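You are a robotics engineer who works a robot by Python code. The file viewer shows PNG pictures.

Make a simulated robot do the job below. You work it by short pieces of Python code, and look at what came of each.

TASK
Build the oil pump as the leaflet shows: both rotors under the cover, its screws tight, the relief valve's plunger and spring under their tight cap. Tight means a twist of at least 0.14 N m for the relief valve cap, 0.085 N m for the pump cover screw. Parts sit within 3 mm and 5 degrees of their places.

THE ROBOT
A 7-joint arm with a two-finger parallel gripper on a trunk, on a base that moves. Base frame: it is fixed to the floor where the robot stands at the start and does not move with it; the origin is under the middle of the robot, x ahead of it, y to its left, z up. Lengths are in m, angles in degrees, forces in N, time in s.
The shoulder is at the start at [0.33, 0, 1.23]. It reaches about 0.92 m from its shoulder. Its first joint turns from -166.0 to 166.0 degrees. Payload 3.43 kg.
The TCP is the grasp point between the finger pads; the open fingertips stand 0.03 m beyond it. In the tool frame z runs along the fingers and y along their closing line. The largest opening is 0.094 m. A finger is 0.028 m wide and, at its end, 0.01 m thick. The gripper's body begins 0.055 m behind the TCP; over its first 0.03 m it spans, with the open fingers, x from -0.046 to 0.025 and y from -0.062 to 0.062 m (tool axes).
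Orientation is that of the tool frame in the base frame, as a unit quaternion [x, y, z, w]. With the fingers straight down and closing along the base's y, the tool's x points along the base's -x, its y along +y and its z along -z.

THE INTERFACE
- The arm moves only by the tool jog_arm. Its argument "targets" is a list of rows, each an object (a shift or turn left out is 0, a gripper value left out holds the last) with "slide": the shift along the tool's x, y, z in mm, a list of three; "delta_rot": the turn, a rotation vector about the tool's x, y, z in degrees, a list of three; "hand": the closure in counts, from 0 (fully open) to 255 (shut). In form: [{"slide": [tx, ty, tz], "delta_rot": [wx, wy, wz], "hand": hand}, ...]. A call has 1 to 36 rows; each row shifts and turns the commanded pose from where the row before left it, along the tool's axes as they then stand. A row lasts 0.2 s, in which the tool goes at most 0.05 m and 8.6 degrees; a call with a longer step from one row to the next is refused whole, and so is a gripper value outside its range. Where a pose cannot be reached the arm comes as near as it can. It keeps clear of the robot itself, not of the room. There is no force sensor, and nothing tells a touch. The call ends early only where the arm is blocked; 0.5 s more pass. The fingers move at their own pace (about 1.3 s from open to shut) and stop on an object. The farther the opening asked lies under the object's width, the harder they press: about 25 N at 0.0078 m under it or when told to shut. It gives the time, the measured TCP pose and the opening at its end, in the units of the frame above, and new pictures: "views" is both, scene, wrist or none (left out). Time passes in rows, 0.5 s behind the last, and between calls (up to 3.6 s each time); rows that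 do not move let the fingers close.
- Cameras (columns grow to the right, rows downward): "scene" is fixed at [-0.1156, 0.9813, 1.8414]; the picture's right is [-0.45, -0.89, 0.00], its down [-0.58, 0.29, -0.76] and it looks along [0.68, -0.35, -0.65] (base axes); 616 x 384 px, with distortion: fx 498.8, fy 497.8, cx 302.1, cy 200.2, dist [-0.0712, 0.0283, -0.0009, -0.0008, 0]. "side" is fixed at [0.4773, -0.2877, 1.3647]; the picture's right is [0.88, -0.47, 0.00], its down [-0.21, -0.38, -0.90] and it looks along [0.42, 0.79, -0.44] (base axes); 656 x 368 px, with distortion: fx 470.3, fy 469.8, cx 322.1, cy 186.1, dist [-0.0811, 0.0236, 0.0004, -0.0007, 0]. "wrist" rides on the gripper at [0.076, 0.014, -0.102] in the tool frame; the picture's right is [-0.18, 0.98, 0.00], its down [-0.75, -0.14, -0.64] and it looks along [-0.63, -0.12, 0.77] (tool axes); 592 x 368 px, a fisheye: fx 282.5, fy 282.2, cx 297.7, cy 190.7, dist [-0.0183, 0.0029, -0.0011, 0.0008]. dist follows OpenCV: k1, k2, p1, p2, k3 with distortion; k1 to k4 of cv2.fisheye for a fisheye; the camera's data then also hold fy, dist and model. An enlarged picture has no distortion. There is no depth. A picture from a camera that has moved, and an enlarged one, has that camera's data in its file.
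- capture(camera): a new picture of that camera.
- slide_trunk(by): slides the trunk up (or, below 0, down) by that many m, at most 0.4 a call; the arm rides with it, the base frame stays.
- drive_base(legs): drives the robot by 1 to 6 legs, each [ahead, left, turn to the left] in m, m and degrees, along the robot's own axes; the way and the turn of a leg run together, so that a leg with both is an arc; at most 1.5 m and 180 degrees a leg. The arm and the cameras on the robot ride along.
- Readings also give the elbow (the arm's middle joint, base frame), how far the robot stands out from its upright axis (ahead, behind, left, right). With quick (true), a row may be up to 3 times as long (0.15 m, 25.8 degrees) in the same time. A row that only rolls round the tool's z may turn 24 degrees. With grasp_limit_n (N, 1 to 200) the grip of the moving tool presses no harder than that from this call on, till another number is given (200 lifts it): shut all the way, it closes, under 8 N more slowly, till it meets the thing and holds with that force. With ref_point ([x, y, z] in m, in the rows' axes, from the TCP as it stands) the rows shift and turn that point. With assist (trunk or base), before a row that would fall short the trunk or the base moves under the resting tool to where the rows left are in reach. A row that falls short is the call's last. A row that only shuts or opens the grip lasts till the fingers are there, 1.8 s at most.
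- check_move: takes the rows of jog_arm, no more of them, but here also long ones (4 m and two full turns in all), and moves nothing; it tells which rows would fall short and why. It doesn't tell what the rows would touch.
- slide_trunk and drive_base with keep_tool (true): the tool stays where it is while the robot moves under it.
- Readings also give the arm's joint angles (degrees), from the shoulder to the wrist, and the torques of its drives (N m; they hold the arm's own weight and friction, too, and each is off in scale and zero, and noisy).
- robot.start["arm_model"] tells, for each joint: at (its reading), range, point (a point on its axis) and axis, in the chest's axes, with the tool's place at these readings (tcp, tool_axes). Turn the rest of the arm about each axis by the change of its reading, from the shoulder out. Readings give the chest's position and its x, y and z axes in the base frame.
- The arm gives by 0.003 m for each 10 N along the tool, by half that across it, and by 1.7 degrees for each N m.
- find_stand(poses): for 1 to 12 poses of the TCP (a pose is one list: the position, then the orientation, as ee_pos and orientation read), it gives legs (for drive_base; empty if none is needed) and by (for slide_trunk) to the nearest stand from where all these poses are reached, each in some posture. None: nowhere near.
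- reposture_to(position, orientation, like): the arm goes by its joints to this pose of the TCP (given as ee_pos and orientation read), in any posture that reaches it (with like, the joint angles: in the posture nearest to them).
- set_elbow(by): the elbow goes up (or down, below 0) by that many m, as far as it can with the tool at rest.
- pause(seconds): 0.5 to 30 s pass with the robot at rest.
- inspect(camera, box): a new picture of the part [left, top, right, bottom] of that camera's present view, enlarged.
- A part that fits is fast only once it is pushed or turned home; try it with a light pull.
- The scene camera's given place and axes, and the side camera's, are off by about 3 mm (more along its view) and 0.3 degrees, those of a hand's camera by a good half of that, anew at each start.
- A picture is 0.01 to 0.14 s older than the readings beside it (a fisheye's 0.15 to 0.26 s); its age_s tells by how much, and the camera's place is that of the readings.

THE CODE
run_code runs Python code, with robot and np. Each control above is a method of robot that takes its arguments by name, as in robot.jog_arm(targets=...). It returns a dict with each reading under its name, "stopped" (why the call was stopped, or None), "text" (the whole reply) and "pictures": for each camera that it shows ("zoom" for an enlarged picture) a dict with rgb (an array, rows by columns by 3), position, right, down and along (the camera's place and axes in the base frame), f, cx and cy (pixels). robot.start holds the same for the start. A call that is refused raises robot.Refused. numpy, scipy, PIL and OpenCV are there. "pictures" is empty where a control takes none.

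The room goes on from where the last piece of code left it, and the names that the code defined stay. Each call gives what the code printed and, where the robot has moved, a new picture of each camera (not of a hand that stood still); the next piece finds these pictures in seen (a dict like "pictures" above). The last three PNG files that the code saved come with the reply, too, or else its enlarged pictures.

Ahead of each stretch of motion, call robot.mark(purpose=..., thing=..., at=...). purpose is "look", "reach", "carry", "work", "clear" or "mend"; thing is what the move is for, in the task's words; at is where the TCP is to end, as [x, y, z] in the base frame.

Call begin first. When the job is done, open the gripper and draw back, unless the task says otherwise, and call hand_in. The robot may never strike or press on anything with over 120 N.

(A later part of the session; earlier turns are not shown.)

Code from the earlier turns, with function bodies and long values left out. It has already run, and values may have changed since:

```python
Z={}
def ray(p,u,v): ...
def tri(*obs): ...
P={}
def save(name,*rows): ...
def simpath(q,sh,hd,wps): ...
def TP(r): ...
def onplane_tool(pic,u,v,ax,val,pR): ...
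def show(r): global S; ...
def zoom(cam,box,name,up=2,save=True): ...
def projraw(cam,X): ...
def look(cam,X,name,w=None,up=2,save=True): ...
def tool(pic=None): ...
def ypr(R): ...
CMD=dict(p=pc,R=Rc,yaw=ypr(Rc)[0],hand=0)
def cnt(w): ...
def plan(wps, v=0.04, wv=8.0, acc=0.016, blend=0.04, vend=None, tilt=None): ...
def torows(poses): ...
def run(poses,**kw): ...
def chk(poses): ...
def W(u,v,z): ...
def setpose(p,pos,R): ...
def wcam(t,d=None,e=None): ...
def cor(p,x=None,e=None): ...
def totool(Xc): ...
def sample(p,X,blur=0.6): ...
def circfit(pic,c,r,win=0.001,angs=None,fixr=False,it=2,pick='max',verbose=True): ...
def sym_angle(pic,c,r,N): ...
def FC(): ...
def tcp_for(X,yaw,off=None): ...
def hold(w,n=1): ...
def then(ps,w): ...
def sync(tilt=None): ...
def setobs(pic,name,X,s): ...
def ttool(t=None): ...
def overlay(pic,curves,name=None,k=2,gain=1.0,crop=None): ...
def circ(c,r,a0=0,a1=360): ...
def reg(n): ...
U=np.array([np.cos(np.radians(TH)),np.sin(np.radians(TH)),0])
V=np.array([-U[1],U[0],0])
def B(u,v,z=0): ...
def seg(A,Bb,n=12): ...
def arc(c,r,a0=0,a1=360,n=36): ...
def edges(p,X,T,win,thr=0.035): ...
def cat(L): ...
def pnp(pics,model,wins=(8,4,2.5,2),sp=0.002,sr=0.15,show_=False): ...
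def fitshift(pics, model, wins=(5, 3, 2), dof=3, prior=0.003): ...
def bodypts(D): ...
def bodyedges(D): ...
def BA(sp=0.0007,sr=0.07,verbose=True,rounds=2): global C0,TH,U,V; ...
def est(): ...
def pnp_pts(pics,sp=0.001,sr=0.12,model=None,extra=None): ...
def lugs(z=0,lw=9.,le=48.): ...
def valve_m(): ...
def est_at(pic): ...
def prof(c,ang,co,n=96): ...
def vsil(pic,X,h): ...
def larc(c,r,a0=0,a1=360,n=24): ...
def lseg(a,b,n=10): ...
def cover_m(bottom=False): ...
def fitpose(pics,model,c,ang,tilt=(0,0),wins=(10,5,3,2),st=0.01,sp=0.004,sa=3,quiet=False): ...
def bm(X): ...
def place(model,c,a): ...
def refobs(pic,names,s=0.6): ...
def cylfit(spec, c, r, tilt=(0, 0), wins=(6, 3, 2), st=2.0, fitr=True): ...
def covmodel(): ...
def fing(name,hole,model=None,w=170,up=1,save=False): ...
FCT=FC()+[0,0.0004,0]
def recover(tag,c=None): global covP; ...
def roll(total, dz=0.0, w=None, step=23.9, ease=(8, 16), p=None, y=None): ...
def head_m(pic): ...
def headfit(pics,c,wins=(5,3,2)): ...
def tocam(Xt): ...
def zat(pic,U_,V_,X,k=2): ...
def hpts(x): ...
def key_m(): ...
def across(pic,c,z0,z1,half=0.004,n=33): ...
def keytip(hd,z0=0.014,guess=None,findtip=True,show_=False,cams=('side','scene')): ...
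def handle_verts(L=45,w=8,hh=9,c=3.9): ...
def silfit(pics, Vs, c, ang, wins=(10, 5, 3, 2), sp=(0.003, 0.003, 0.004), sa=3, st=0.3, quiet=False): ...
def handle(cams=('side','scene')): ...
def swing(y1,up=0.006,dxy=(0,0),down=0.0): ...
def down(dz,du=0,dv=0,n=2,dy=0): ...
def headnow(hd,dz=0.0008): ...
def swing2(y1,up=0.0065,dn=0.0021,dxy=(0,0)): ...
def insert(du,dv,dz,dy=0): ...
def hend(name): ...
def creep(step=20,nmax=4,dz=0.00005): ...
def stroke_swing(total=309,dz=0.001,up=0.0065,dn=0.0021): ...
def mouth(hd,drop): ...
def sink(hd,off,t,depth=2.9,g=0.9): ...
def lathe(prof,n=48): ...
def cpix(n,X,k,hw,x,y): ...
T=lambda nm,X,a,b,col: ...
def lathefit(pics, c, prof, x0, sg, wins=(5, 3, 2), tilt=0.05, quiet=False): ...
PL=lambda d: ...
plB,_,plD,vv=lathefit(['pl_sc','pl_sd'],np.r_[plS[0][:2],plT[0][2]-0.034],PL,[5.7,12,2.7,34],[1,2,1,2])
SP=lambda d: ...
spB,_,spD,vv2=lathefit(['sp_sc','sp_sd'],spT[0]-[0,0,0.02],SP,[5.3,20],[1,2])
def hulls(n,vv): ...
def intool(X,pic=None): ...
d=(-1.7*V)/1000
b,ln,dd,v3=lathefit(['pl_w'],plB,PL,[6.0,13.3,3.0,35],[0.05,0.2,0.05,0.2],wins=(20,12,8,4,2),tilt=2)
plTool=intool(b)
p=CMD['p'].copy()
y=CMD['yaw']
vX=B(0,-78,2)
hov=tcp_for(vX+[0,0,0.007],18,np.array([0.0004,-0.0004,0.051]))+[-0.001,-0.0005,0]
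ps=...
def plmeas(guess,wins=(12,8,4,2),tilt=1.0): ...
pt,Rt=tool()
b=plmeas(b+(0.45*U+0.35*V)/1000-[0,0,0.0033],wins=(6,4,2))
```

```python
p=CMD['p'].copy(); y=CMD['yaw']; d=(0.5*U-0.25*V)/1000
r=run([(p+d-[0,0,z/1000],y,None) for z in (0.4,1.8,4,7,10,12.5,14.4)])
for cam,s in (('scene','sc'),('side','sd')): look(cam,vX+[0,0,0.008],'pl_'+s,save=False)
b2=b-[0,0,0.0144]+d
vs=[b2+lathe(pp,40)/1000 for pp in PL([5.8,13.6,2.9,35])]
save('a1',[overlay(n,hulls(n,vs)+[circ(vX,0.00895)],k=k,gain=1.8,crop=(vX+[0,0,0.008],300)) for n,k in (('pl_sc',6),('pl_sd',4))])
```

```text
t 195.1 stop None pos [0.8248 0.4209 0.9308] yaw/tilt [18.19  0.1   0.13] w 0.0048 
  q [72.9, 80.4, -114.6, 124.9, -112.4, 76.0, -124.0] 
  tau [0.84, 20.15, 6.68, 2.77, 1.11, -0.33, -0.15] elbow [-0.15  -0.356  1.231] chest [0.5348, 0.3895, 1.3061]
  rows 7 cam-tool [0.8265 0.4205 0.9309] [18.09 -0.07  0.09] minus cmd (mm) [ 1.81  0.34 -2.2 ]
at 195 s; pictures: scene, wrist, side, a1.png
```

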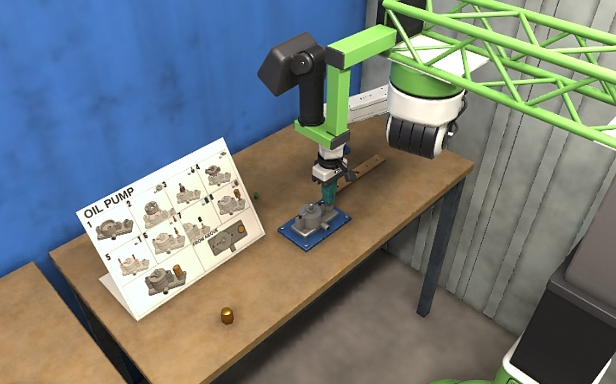

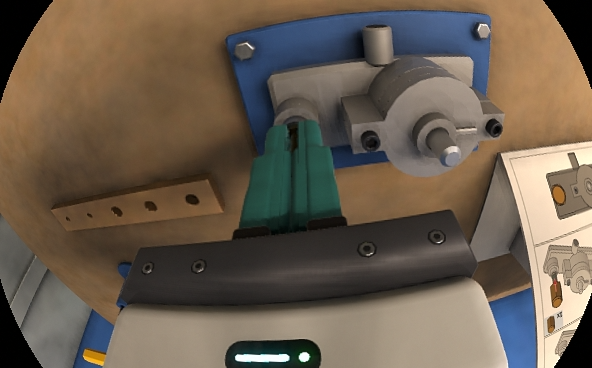

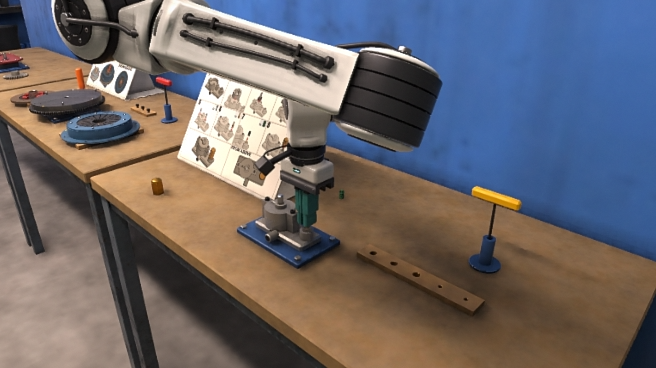

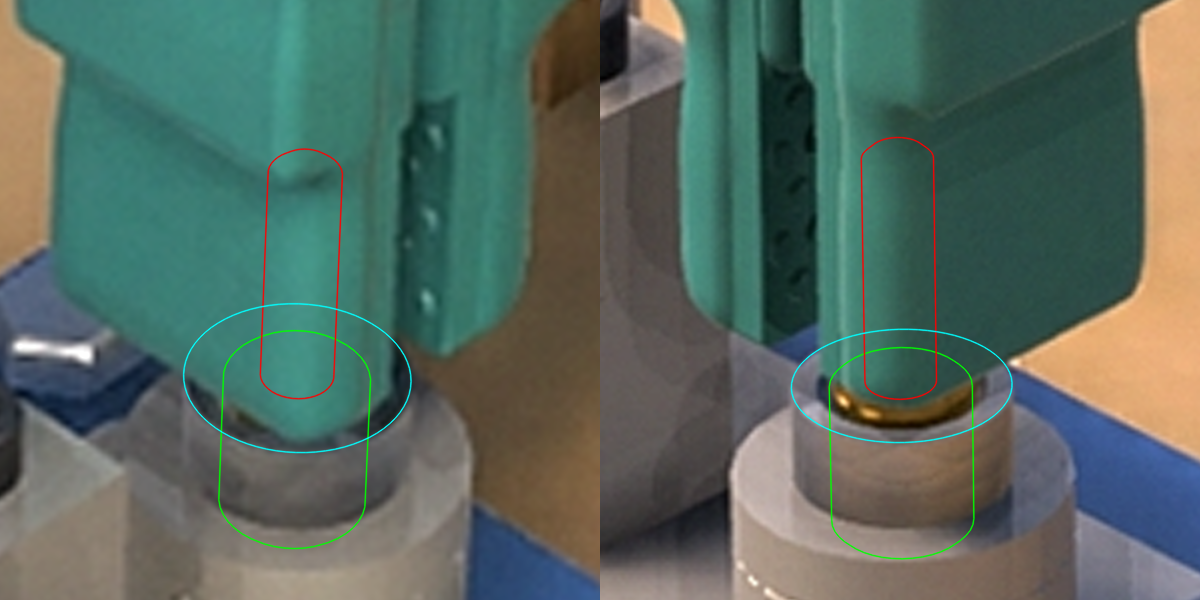

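```python
pt,Rt=tool()
def box(x0,x1,y0,y1,z): return pt+np.array([[x0,y0,z],[x1,y0,z],[x1,y1,z],[x0,y1,z],[x0,y0,z]])@Rt.T/1000
zoom('side',[230,110,380,240],'g_sd',save=False); zoom('scene',[270,120,390,230],'g_sc',save=False)
cs=[box(-46,25,-62,62,-55),box(-46,25,-62,62,-85),box(-46,25,-62,62,-120),circ(pt+[0,0,0.16],0.045)]
save('a1',[overlay('g_sd',cs,k=2,gain=1.5)[:700],overlay('g_sc',cs,k=2,gain=1.5)[:700]])
zoom('side',[250,60,380,215],'l_sd',save=False); zoom('scene',[195,125,285,250],'l_sc',save=False)
save('a2',[overlay('l_sd',[],k=2,gain=1.3)[:730],overlay('l_sc',[],k=2,gain=1.3)[:730]])
print({k:np.round(bm(v)) for k,v in P.items() if 'eaf' in k or 'lf' in k or k.startswith('L')})
```

```text
{'lfL': array([ 64., 530., -47.]), 'LLn': array([-9., 48.,  0.]), 'LLf': array([ 9., 48.,  0.]), 'LRn': array([ -9., -48.,   0.]), 'LRf': array([  9., -48.,   0.])}
at 195 s; pictures: none, as the robot has not moved
```

```python
print(Z['g_sd']['rgb'].shape,Z['g_sc']['rgb'].shape,Z['l_sd']['rgb'].shape,Z['l_sc']['rgb'].shape)
save('b1',overlay('g_sd',cs,k=1,gain=1.5),overlay('g_sc',cs,k=1,gain=1.5))
save('b2',overlay('l_sd',[],k=1,gain=1.3),overlay('l_sc',[],k=1,gain=1.3))
```

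```text
(373, 656, 3) (385, 616, 3) (373, 656, 3) (385, 616, 3)
at 195 s; pictures: b1.png, b2.png
```

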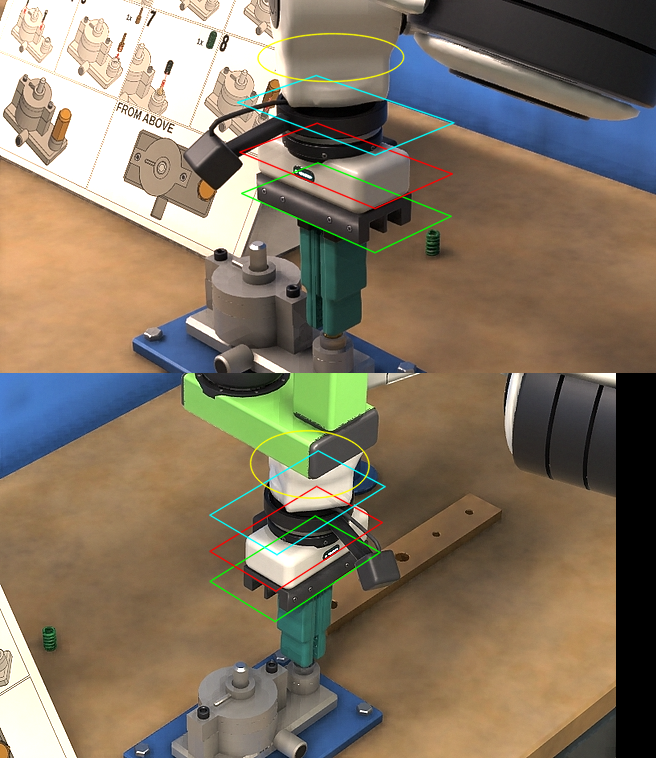

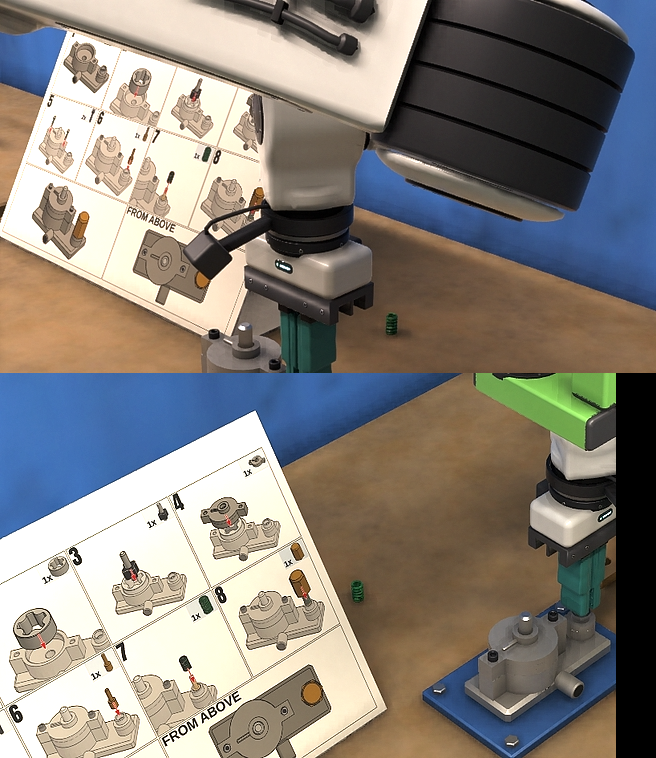

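```python
X,e=tri((cor('l_sc'),385,337),(cor('l_sd'),233,336)); print('leaflet foot corner',np.round(bm(X),1),np.round(e,4))
o,d=ray(cor('l_sc'),255,38); X=o+d*(1.106-o[2])/d[2]; print('top corner',np.round(bm(X),1))
p=CMD['p'].copy(); y=CMD['yaw']
spG=tcp_for(np.r_[spB[:2],0.8592-0.0105],18,FCT); hov=spG+[-0.001,-0.0005,0.019]
pre=[(p,y,0.018),(p+[0,0,0.007],y,0.024),(p+[0,0,0.018],y,0.028),(p+[0,0,0.026],y,0.028)]
keep=dict(CMD); CMD.update(p=pre[-1][0])
ps=plan([(np.r_[hov[:2],0.95],18,0.028),(hov,18,0.028)],v=0.046,blend=0.04,vend=0.007)
CMD.update(keep)
print([np.round(bm(X)-[0,0,30]).tolist() for X,yy,w in pre+ps]); chk(pre+ps)
```

```text
leaflet foot corner [ 74.4 110.4 -41.8] [0.0067 0.0067]
top corner [217.5 112.7 215.2]
[[0.0, -78.0, 12.0], [0.0, -78.0, 19.0], [0.0, -78.0, 30.0], [0.0, -78.0, 38.0], [13.0, -72.0, 38.0], [39.0, -59.0, 37.0], [77.0, -42.0, 35.0], [115.0, -24.0, 33.0], [152.0, -7.0, 32.0], [190.0, 11.0, 28.0], [211.0, 20.0, 4.0], [212.0, 21.0, -17.0], [212.0, 21.0, -23.0]]
13 every row is in reach
at 195 s; pictures: scene, wrist, side
```

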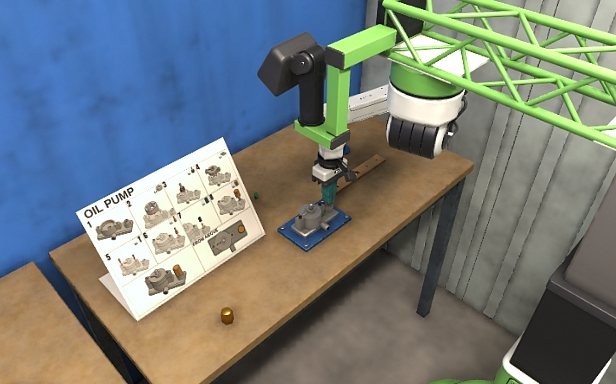

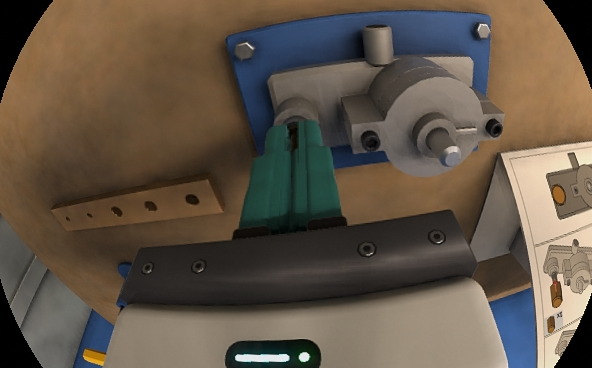

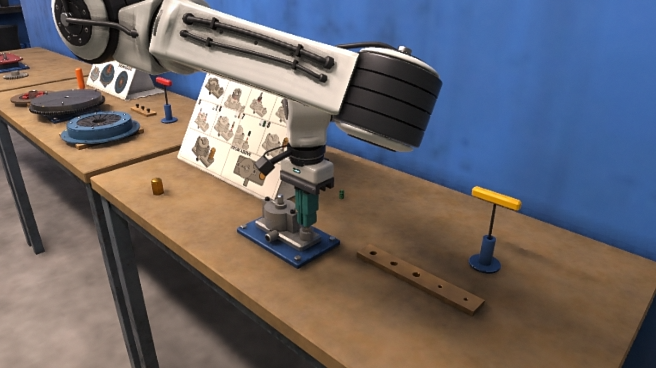

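```python
robot.mark(purpose='clear',thing="relief valve's plunger",at=[float(a) for a in pre[-1][0]])
r=run(pre)
robot.mark(purpose='reach',thing="relief valve's spring",at=[float(a) for a in spG])
r=run(ps)
for cam,s in (('scene','sc'),('side','sd'),('wrist','w')): look(cam,spB+[0,0,0.02],'sp_'+s,save=False)
spB=np.r_[spB[:2],0.8393]; vs=[spB+lathe(pp,40)/1000 for pp in SP([5.95,20])]
pt,Rt=tool(); fc=pt+Rt@FCT
save('a1',[overlay(n,hulls(n,vs)+[np.array([fc,fc-[0,0,0.03]])],k=k,gain=1.8,crop=(spB+[0,0,0.02],240)) for n,k in (('sp_sc',3),('sp_sd',3),('sp_w',1))])
for cam,s in (('scene','sc'),('side','sd')): look(cam,vX+[0,0,0.008],'pl_'+s,save=False)
save('a2',[overlay(n,[circ(vX,0.00895)],k=k,gain=1.5,crop=(vX+[0,0,0.008],300)) for n,k in (('pl_sc',6),('pl_sd',4))])
```

```text
t 196.8 stop None pos [0.826  0.4226 0.9568] yaw/tilt [18.19  0.1   0.13] w 0.0277 
  q [72.8, 82.8, -111.8, 126.7, -109.0, 77.2, -123.4] 
  tau [1.03, 21.61, 6.54, 2.83, 1.45, -0.09, -0.13] elbow [-0.148 -0.358  1.245] chest [0.5348, 0.3894, 1.306]
  rows 4 cam-tool [0.8249 0.4216 0.9567] [18.15  0.06  0.12] minus cmd (mm) [ 0.27  1.5  -2.38]
t 199.1 stop None pos [0.9959 0.5787 0.8969] yaw/tilt [18.19  0.1   0.13] w 0.0277 
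  q [39.7, 74.3, -103.9, 81.0, -103.7, 74.3, -135.7] 
  tau [1.62, 27.3, 7.64, 2.36, 1.24, -0.24, -0.07] elbow [ 0.009 -0.218  1.198] chest [0.5344, 0.3896, 1.3078]
  rows 9 cam-tool [0.9961 0.5794 0.8957] [18.14  0.1   0.09] minus cmd (mm) [-0.3   0.68 -1.89]
at 199 s; pictures: scene, wrist, side, a1.png, a2.png
```

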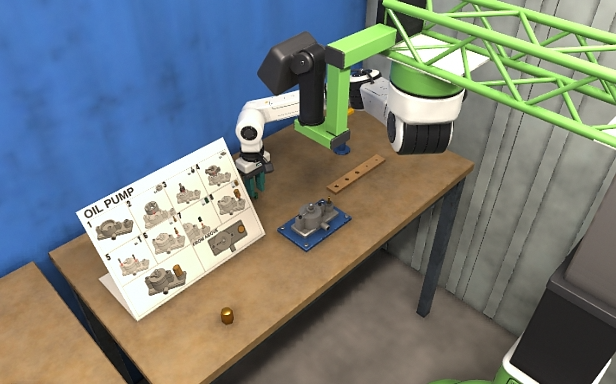

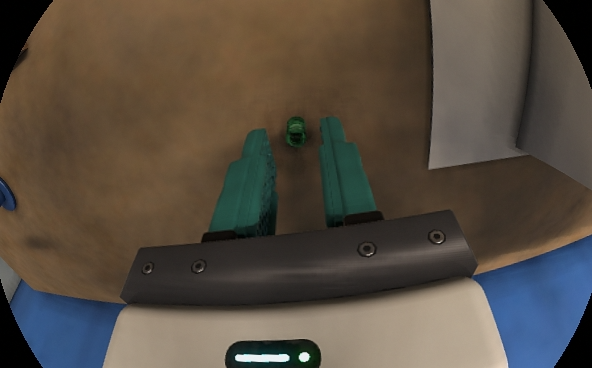

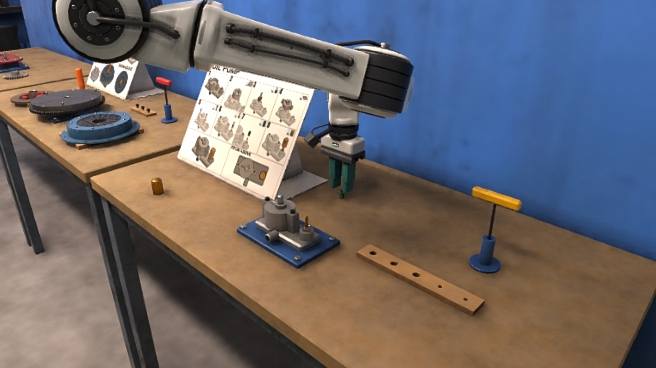

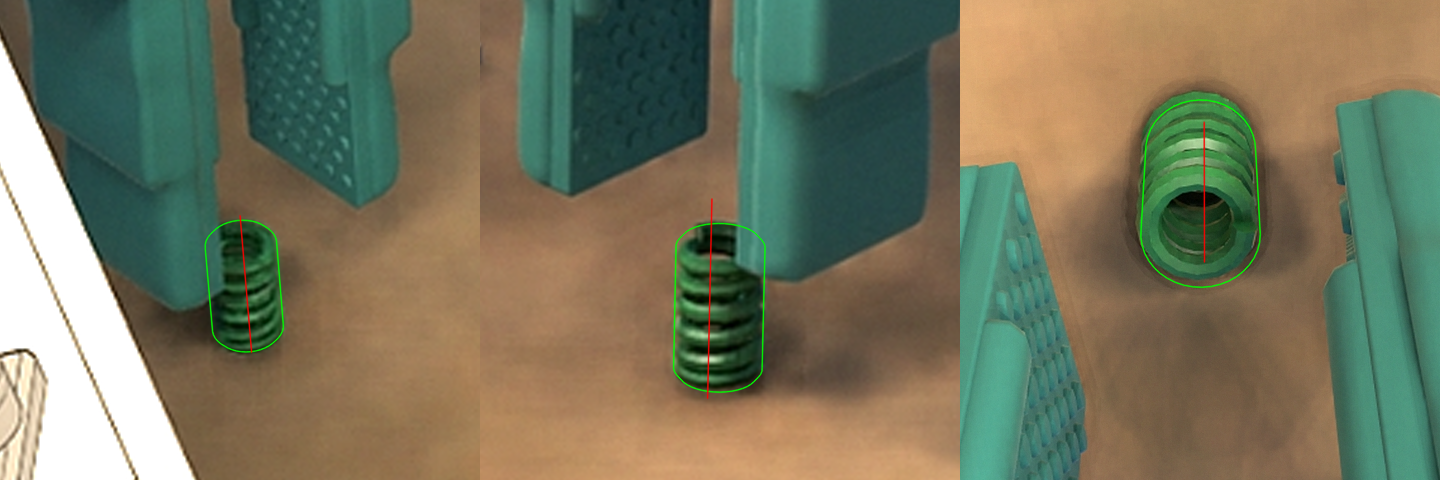

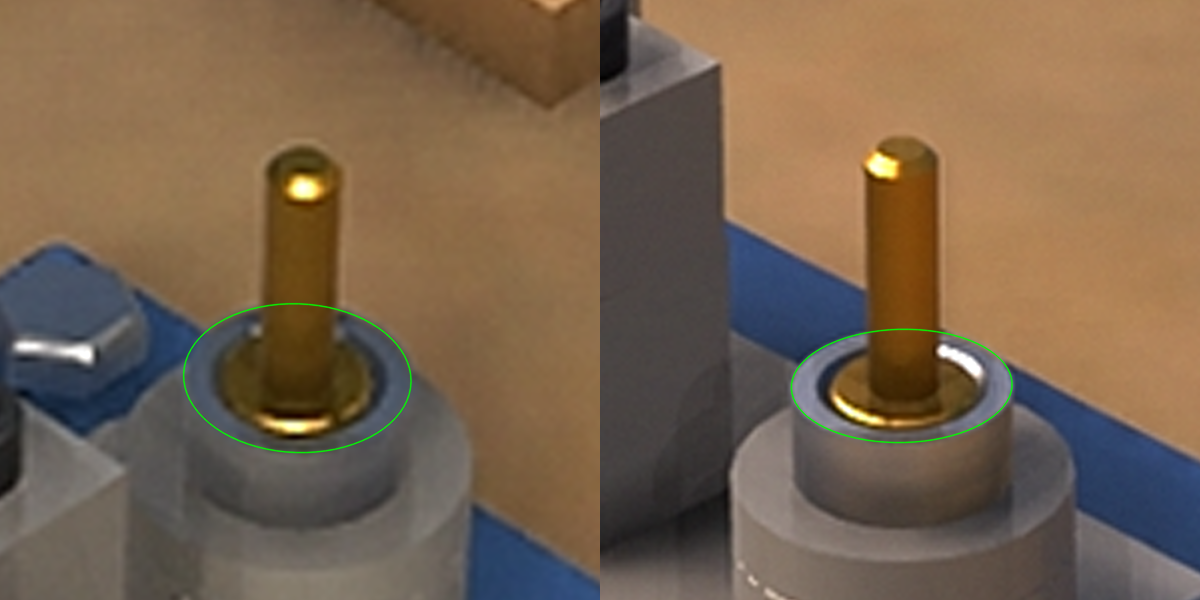

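```python
ST=lambda d:[[(d[0],0),(d[0],d[1]-0.8),(d[0]-0.8,d[1])]]
stB,stL,stD,_=lathefit(['pl_sc','pl_sd'],vX,PL if False else (lambda d:[[(d[0],6),(d[0],d[1]-0.8),(d[0]-0.8,d[1])]]),[2.95,21],[0.2,2],tilt=1.5)
stT=stB+[0,0,stD[1]/1000]+(np.radians(stL[0])*U+np.radians(stL[1])*V)*stD[1]/1000; print('stem top',np.round(bm(stT),2))
p=CMD['p'].copy(); y=CMD['yaw']; d=(0.3*U-0.4*V)/1000
r=run([(p+d*0.7-[0,0,0.005],y,0.024),(p+d-[0,0,0.012],y,0.021),(p+d-[0,0,0.016],y,0.021),(p+d-[0,0,0.0175],y,0.021)])
for cam,s in (('scene','sc'),('side','sd'),('wrist','w')): look(cam,spB+[0,0,0.015],'sp_'+s,save=False)
TEAL=False; b,_,dd,v3=lathefit(['sp_w'],spB,SP,[5.85,20],[0.15,0.4],wins=(20,12,8,4,3)); TEAL=True
print('top in tool',np.round(intool(b+[0,0,dd[1]/1000])*1000,2))
pt,Rt=tool(); fc=pt+Rt@FCT
save('a1',[overlay(n,hulls(n,v)+[np.array([fc,fc-[0,0,0.01]])],k=k,gain=1.8,crop=(spB+[0,0,0.015],240)) for n,k,v in (('sp_sc',3,vs),('sp_sd',3,vs),('sp_w',1,v3))])
```

```text
lathe ['pl_sc', 'pl_sd'] inl 115 / 168 base [0.8248 0.4197 0.8907] body [  0.28 -78.16  -0.04] lean [-0.21  0.22] dims [ 2.84 22.  ]
stem top [  0.2  -78.08  21.96]
t 200.4 stop None pos [0.9971 0.5777 0.8776] yaw/tilt [18.19  0.1   0.13] w 0.0207 
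  q [39.5, 72.3, -104.0, 79.2, -105.3, 73.6, -136.7] 
  tau [0.58, 27.12, 7.67, 2.3, 1.23, -0.22, -0.03] elbow [ 0.006 -0.215  1.184] chest [0.5343, 0.3896, 1.3073]
  rows 4 cam-tool [0.9974 0.5783 0.8782] [18.11 -0.01  0.14] minus cmd (mm) [ 0.66 -0.12 -1.95]
lathe ['sp_w'] inl 291 / 360 base [0.9971 0.5784 0.8395] body [212.64  20.69 -51.25] lean [-0.01 -0.03] dims [ 5.96 19.83]
top in tool [ 0.3   0.24 18.83]
at 200 s; pictures: scene, wrist, side, a1.png
```

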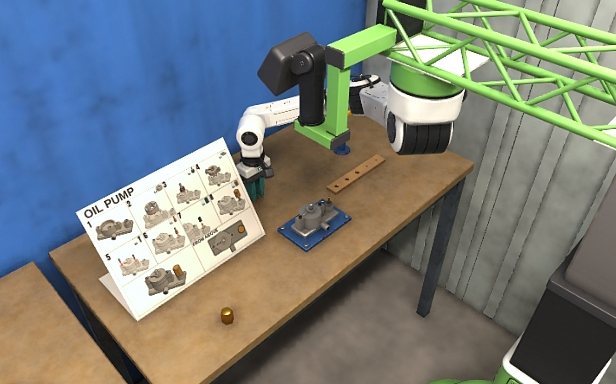

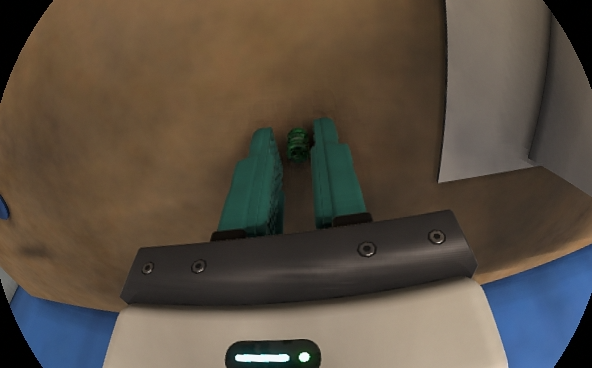

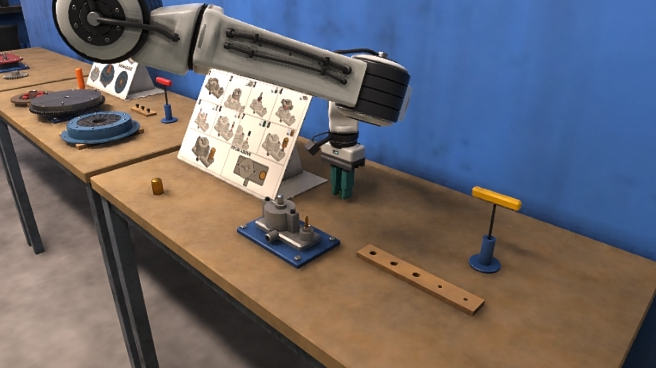

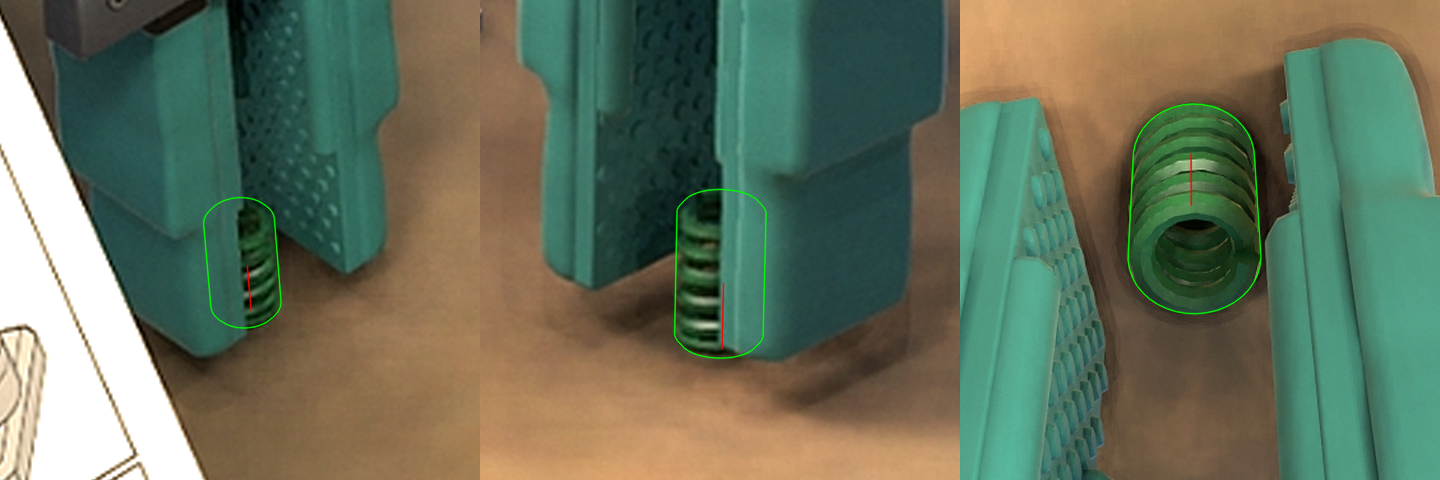

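```python
p=CMD['p'].copy(); y=CMD['yaw']
r=run([(p,y,0.0)],grasp_limit_n=12)
for cam,s in (('scene','sc'),('side','sd'),('wrist','w')): look(cam,spB+[0,0,0.015],'sp_'+s,save=False)
pt,Rt=tool(); fc=pt+Rt@FCT
vs2=[v-(0.4*V)/1000 for v in v3]
save('a1',[overlay(n,hulls(n,v)+[np.array([fc,fc-[0,0,0.01]])],k=k,gain=1.8,crop=(spB+[0,0,0.015],240)) for n,k,v in (('sp_sc',3,vs),('sp_sd',3,vs),('sp_w',1,vs2))])
spTool=np.array([0.0003,-0.0002,0.0387])
```

```text
t 201.8 stop None pos [0.9975 0.5778 0.878 ] yaw/tilt [18.19  0.1   0.13] w 0.0114 
  q [39.4, 72.3, -103.9, 79.2, -105.2, 73.6, -136.7] 
  tau [0.5, 26.73, 7.79, 2.41, 1.31, -0.16, -0.16] elbow [ 0.006 -0.215  1.184] chest [0.5343, 0.3896, 1.3073]
  rows 1 cam-tool [0.9978 0.5784 0.8785] [18.11  0.02  0.13] minus cmd (mm) [ 1.01  0.04 -1.59]
at 202 s; pictures: scene, wrist, side, a1.png
```

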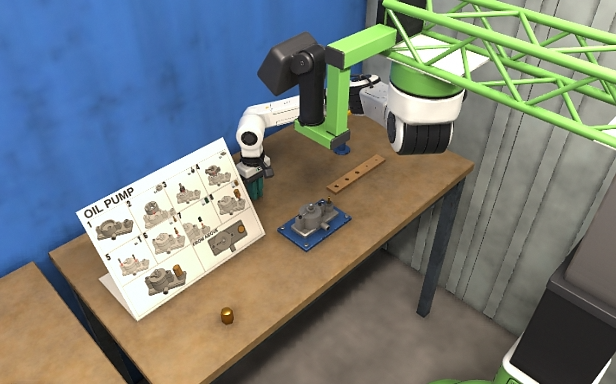

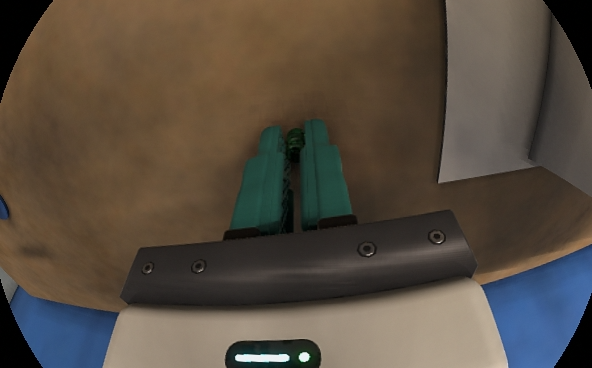

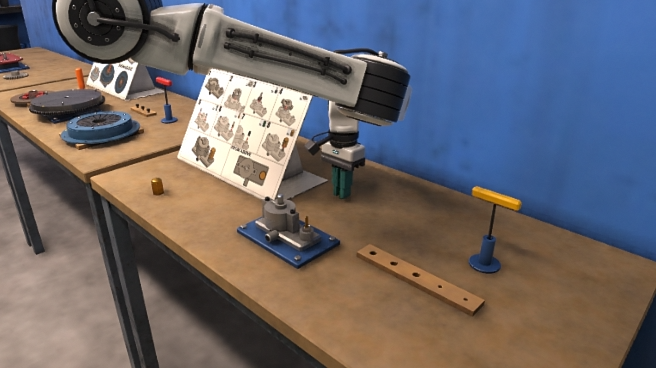

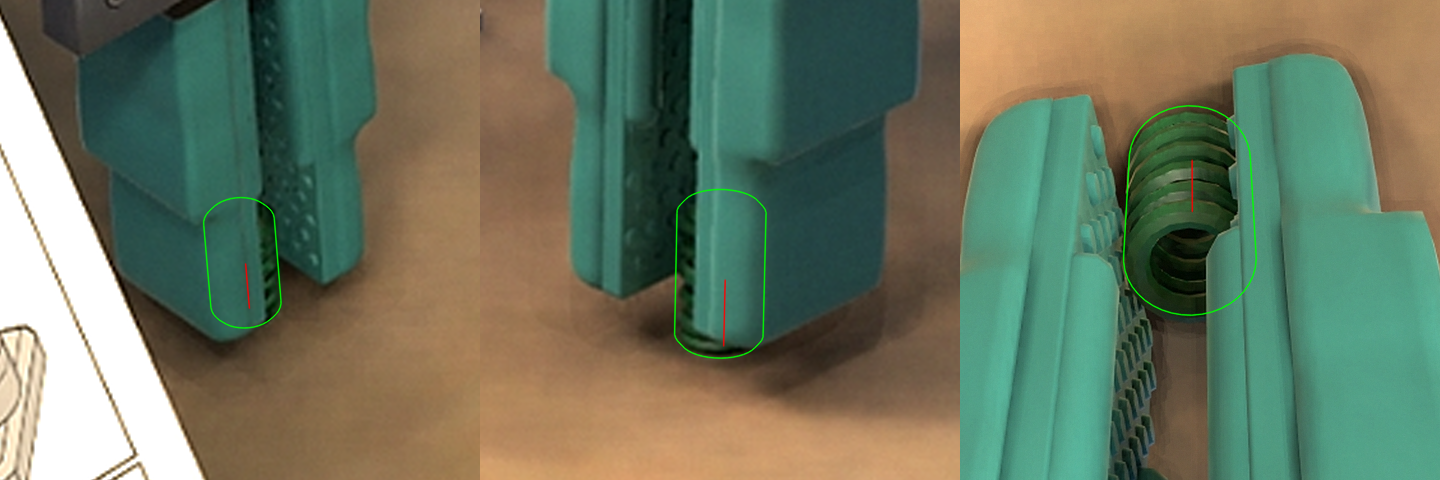

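```python
p=CMD['p'].copy(); y=CMD['yaw']
hov=tcp_for(stT+[0,0,0.008],18,spTool)+[-0.0006,-0.0002,0]
ps=plan([(np.r_[p[:2],0.955],18,None),(np.r_[hov[:2],0.985],18,None),(hov,18,None)],v=0.044,blend=[0.045,0.02],vend=0.007)
print([np.round(bm(X)-[0,0,38.7]).tolist() for X,yy,w in ps]); chk(ps)
robot.mark(purpose='carry',thing="relief valve's spring",at=[float(a) for a in hov-[0,0,0.027]])
r=run(ps)
def spshow(b,st=None):
    vs=[b+lathe(pp,40)/1000 for pp in SP([5.95,20])]+[stT+lathe([(2.95,-18),(2.95,-0.8),(2.15,0)],40)/1000]
    save('a1',[overlay(n,hulls(n,vs),k=k,gain=2.0,crop=(stT+[0,0,0.003],250)) for n,k in (('sp_sc',6),('sp_sd',4),('sp_w',1))])
for cam,s in (('scene','sc'),('side','sd'),('wrist','w')): look(cam,stT,'sp_'+s,save=False)
pt,Rt=tool(); spshow(pt+Rt@spTool)
```

```text
[[212.0, 21.0, -34.0], [211.0, 20.0, -5.0], [189.0, 10.0, 26.0], [153.0, -7.0, 34.0], [116.0, -24.0, 39.0], [79.0, -41.0, 44.0], [42.0, -58.0, 50.0], [10.0, -73.0, 53.0], [-0.0, -78.0, 36.0], [-0.0, -78.0, 30.0]]
10 every row is in reach
t 204.3 stop None pos [0.8243 0.4201 0.9574] yaw/tilt [18.19  0.1   0.13] w 0.0114 
  q [73.6, 81.6, -111.8, 127.0, -110.0, 78.1, -123.8] 
  tau [1.19, 21.23, 6.21, 2.56, 1.4, -0.26, -0.13] elbow [-0.152 -0.363  1.241] chest [0.5339, 0.3894, 1.3108]
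  rows 10 cam-tool [0.8245 0.4203 0.9582] [18.07 -0.02  0.09] minus cmd (mm) [ 0.13  0.51 -1.23]
at 204 s; pictures: scene, wrist, side, a1.png
```

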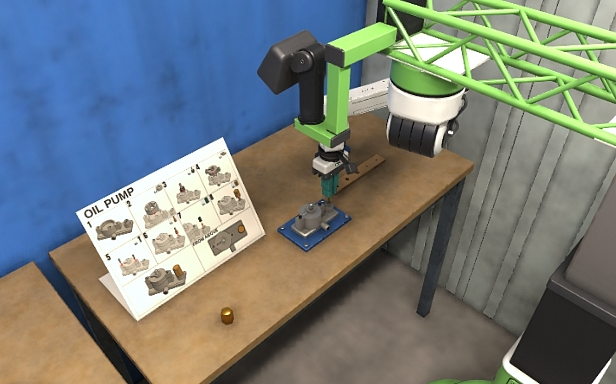

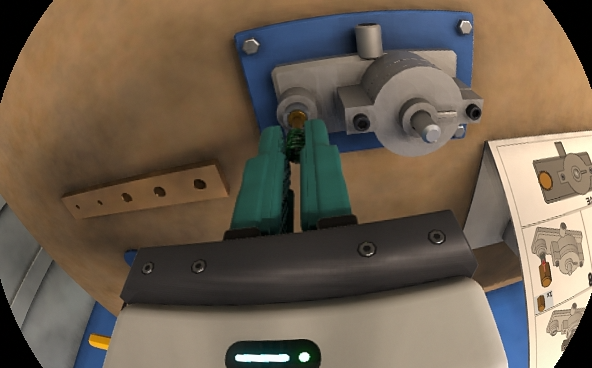

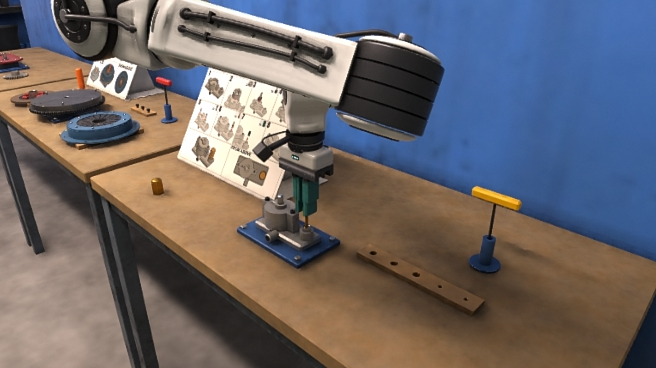

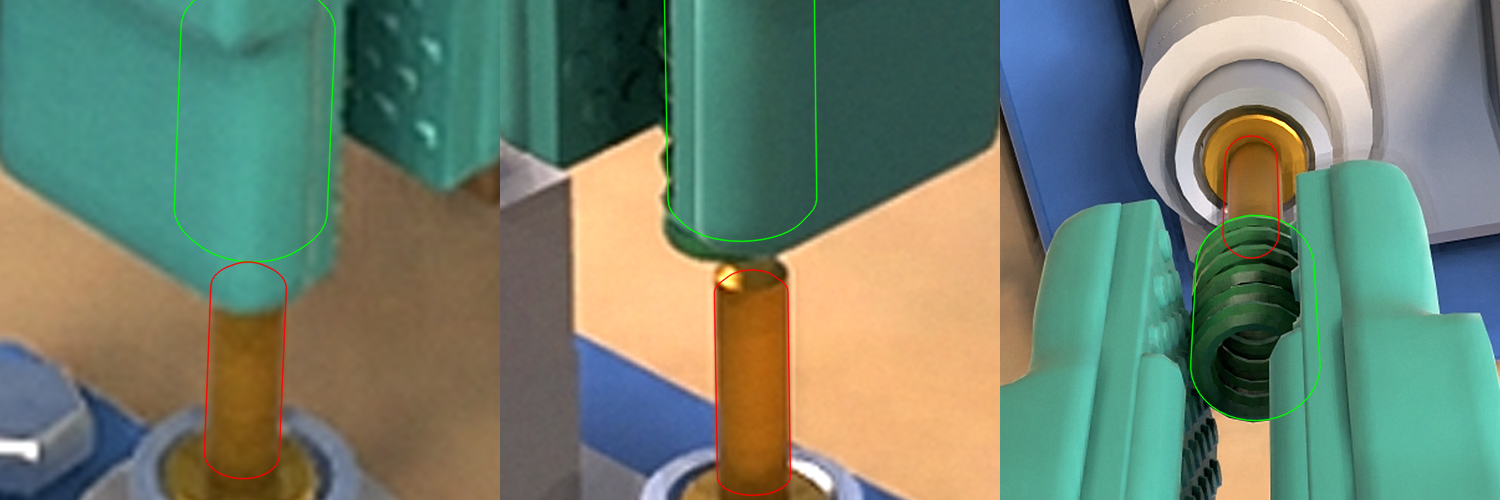

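```python
def spmeas(verbose=True):
    for cam,s in (('scene','sc'),('side','sd'),('wrist','w')): look(cam,stT,'sp_'+s,save=False)
    look('wrist',B(0,0,17),'c_w',w=170,save=False)
    mod=[arc(vX,0.00895,60,300,50),arc(B(0,-78,-6),0.0135,70,290,50),arc(B(0,-39.1,22.8),0.0048,0,360,24),arc(B(0,39.1,22.9),0.0048,0,360,24)]+covmodel()
    d=fitshift(['sp_w','c_w'],mod,wins=(12,8,4,2))
    pt,Rt=tool(); b=pt+Rt@spTool-d
    print('spring base minus stem top (u,v,z)',np.round(bm(b)-bm(stT),2))
    vs=[b+lathe(pp,40)/1000 for pp in SP([5.95,20])]+[stT+lathe([(2.95,-18),(2.95,-0.8),(2.15,0)],40)/1000]
    ims=[overlay(n,hulls(n,vs),k=k,gain=2.0,crop=(stT+[0,0,0.003],250)) for n,k in (('sp_sc',6),('sp_sd',4))]
    ims.append(overlay('sp_w',hulls('sp_w',[v+d for v in vs])+[m[0]+d for m in mod[:2]],k=1,gain=2.0,crop=(stT+[0,0,0.003],250)))
    save('a1',ims); return b
stT=np.r_[stT[:2],B(0,0,22.9)[2]]
b=spmeas()
```

```text
fit ['sp_w', 'c_w'] n 267 inl 220 shift u,v,z mm [0.62 0.21 1.89]
spring base minus stem top (u,v,z) [-0.96  0.29  3.94]
at 204 s; pictures: a1.png
```

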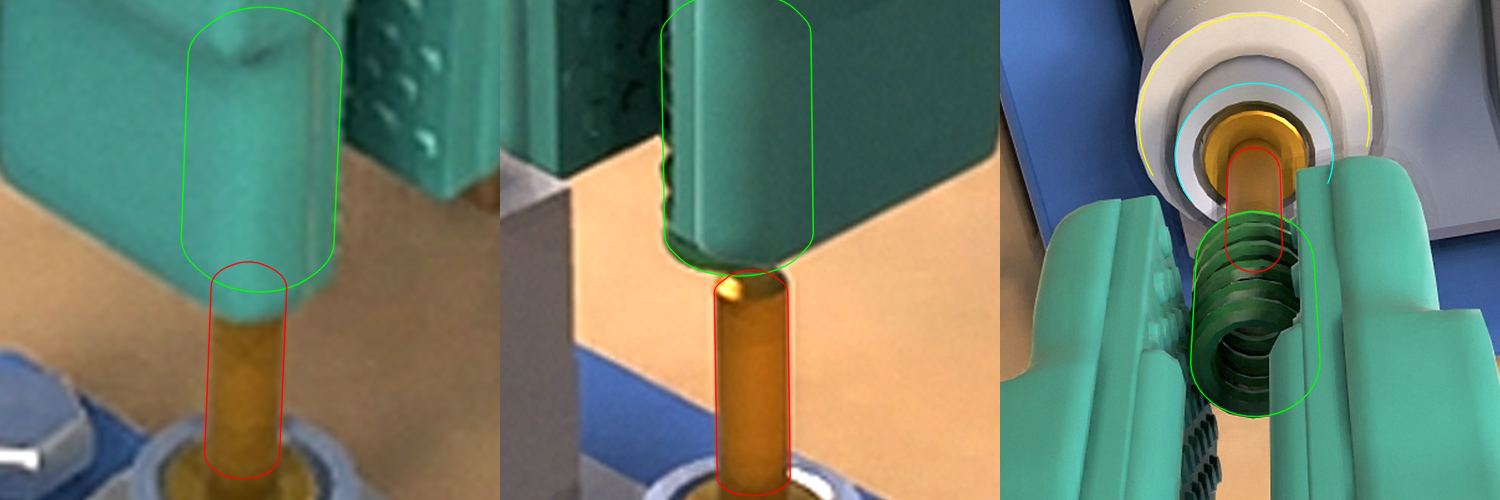

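```python
r=run(down(3.1,0.9,-0.25,n=2)); b=spmeas()
```

```text
t 205.1 stop None pos [0.8255 0.4207 0.9549] yaw/tilt [18.19  0.1   0.13] w 0.0114 
  q [73.4, 81.4, -112.1, 126.3, -110.2, 77.8, -124.1] 
  tau [0.99, 19.82, 6.46, 2.81, 1.26, -0.26, -0.13] elbow [-0.149 -0.358  1.242] chest [0.5339, 0.3894, 1.3108]
  rows 2 cam-tool [0.8253 0.4203 0.9548] [18.07  0.14  0.09] minus cmd (mm) [ 0.01  0.48 -1.54]
fit ['sp_w', 'c_w'] n 263 inl 202 shift u,v,z mm [-1.03  0.3   1.15]
spring base minus stem top (u,v,z) [ 1.36 -0.05  1.27]
at 205 s; pictures: scene, wrist, side, a1.png
```

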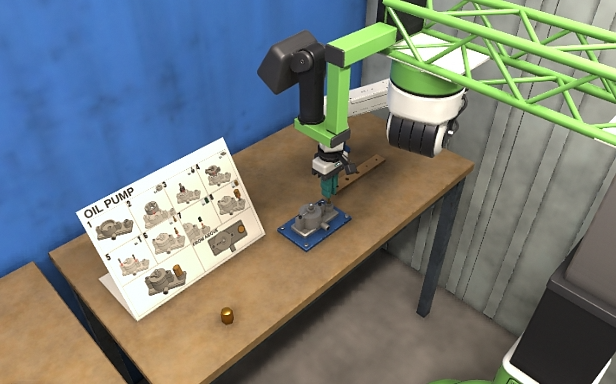

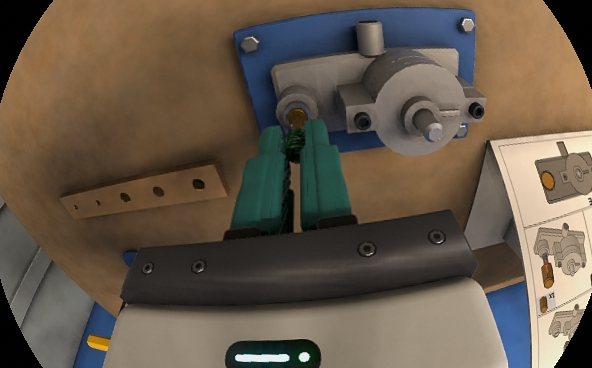

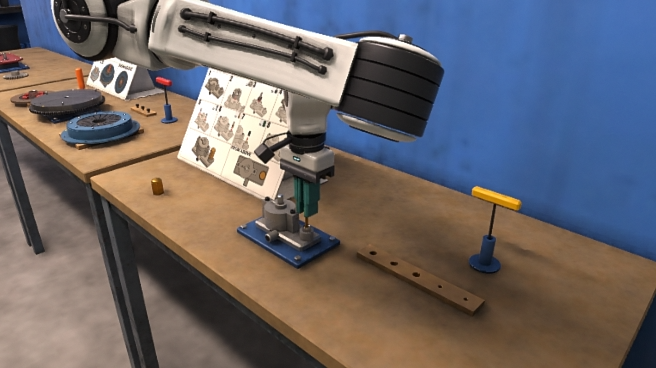

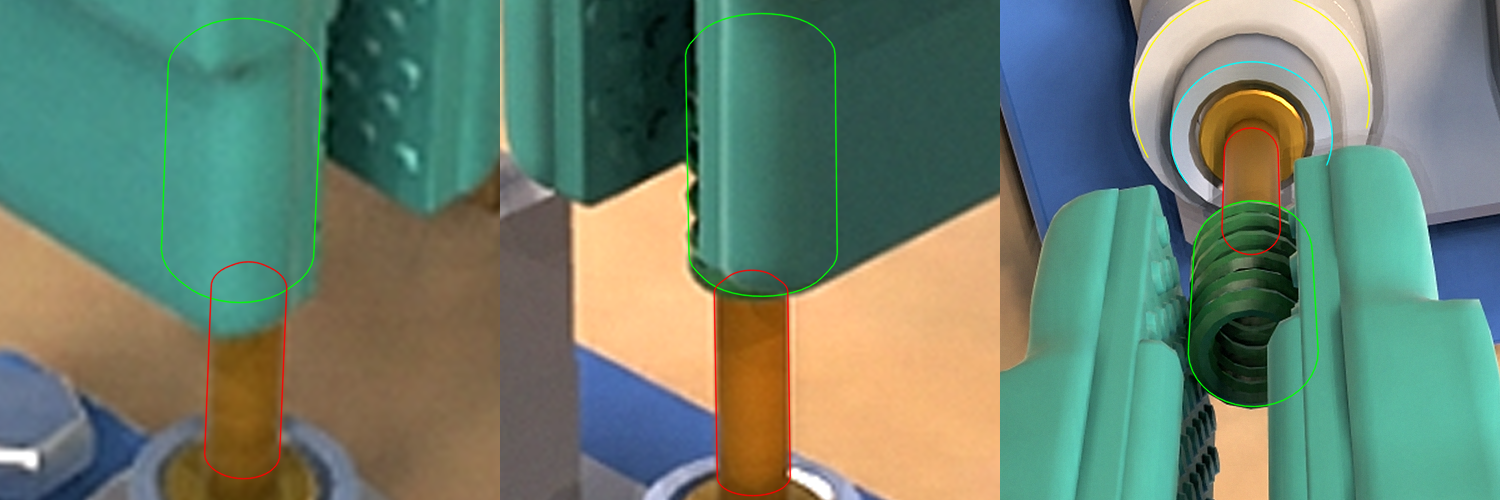

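```python
p=CMD['p'].copy(); y=CMD['yaw']; d=(-1.1*U+0.0*V)/1000
r=run([(p+d-[0,0,z/1000],y,None) for z in (0.0,1.0,2.6,4.5)]); b=spmeas()
```

```text
t 206.2 stop None pos [0.8253 0.4204 0.949 ] yaw/tilt [18.19  0.1   0.13] w 0.0114 
  q [73.3, 81.1, -112.6, 126.1, -110.8, 77.5, -124.0] 
  tau [1.43, 20.34, 6.34, 2.92, 1.32, -0.24, -0.17] elbow [-0.15  -0.361  1.24 ] chest [0.5339, 0.3894, 1.3108]
  rows 4 cam-tool [0.8253 0.4206 0.9503] [18.15  0.05  0.06] minus cmd (mm) [ 1.02  1.12 -1.51]
fit ['sp_w', 'c_w'] n 269 inl 172 shift u,v,z mm [-0.28 -0.14  0.71]
spring base minus stem top (u,v,z) [ 0.73  0.68 -2.76]
at 206 s; pictures: scene, wrist, side, a1.png
```

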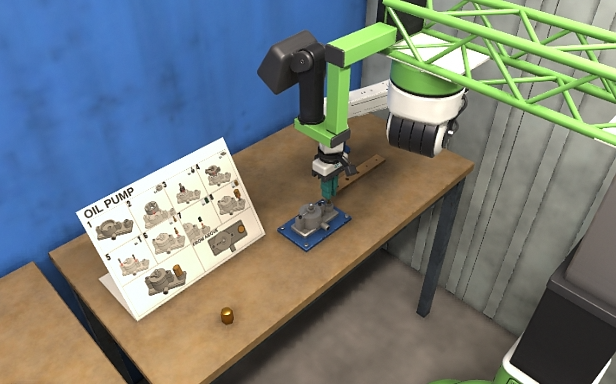

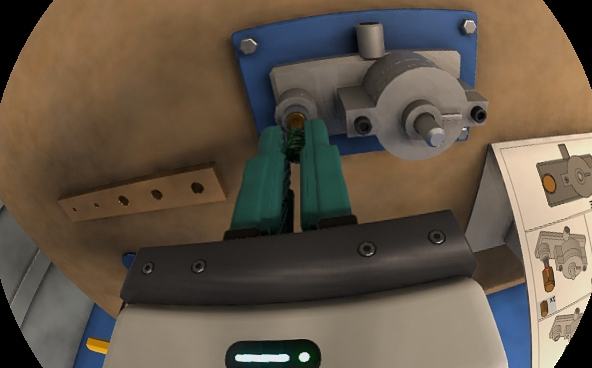

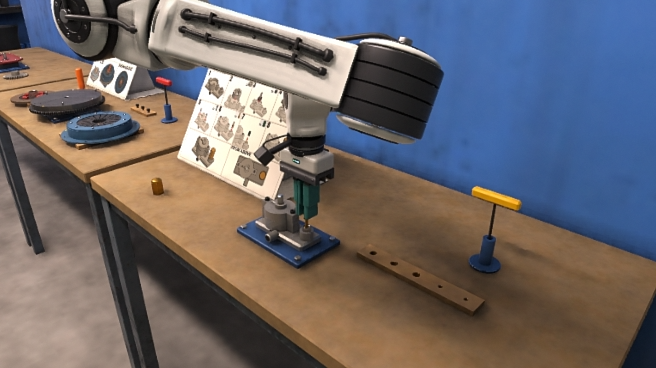

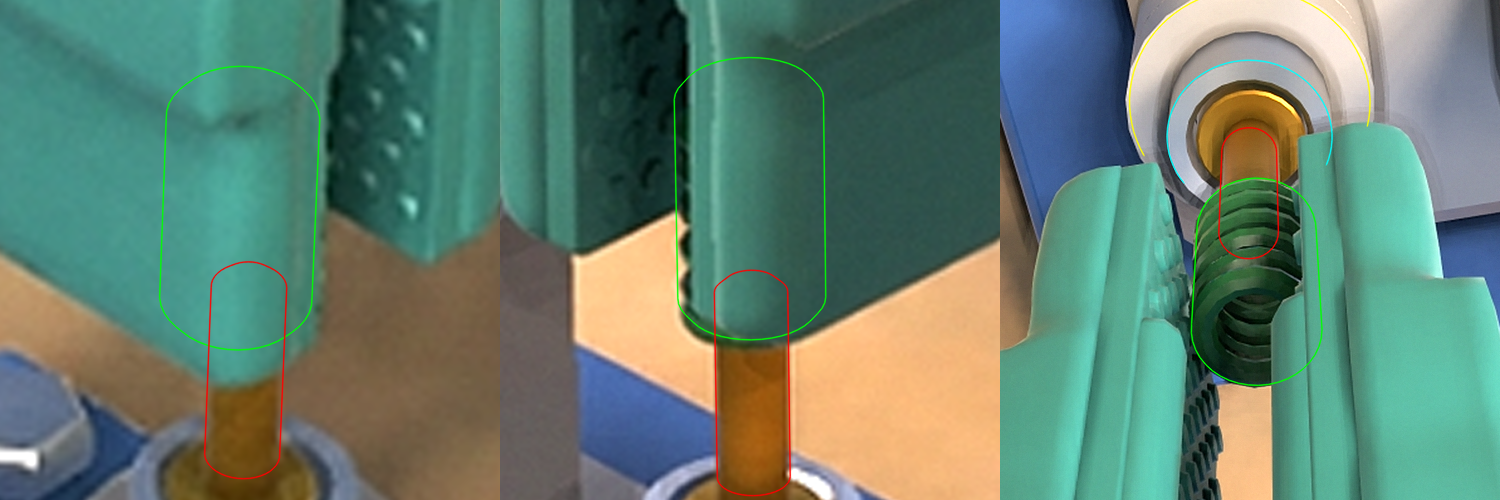

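```python
p=CMD['p'].copy(); y=CMD['yaw']; d=(-0.5*U-0.45*V)/1000
r=run([(p+d-[0,0,z/1000],y,None) for z in (2,6.5,11.5,15.3,17.5)]); b=spmeas()
```

```text
t 207.5 stop None pos [0.8246 0.419  0.9332] yaw/tilt [18.19  0.1   0.13] w 0.0114 
  q [73.4, 79.9, -114.7, 124.8, -112.8, 76.2, -124.4] 
  tau [1.29, 20.76, 5.98, 3.17, 1.1, -0.03, -0.07] elbow [-0.155 -0.358  1.229] chest [0.5339, 0.3894, 1.3109]
  rows 5 cam-tool [0.8256 0.4192 0.9335] [18.23  0.01  0.09] minus cmd (mm) [ 1.7   0.27 -0.86]
fit ['sp_w', 'c_w'] n 246 inl 140 shift u,v,z mm [ 0.52 -0.38  0.21]
spring base minus stem top (u,v,z) [ -0.15  -0.53 -19.11]
at 207 s; pictures: scene, wrist, side, a1.png
```

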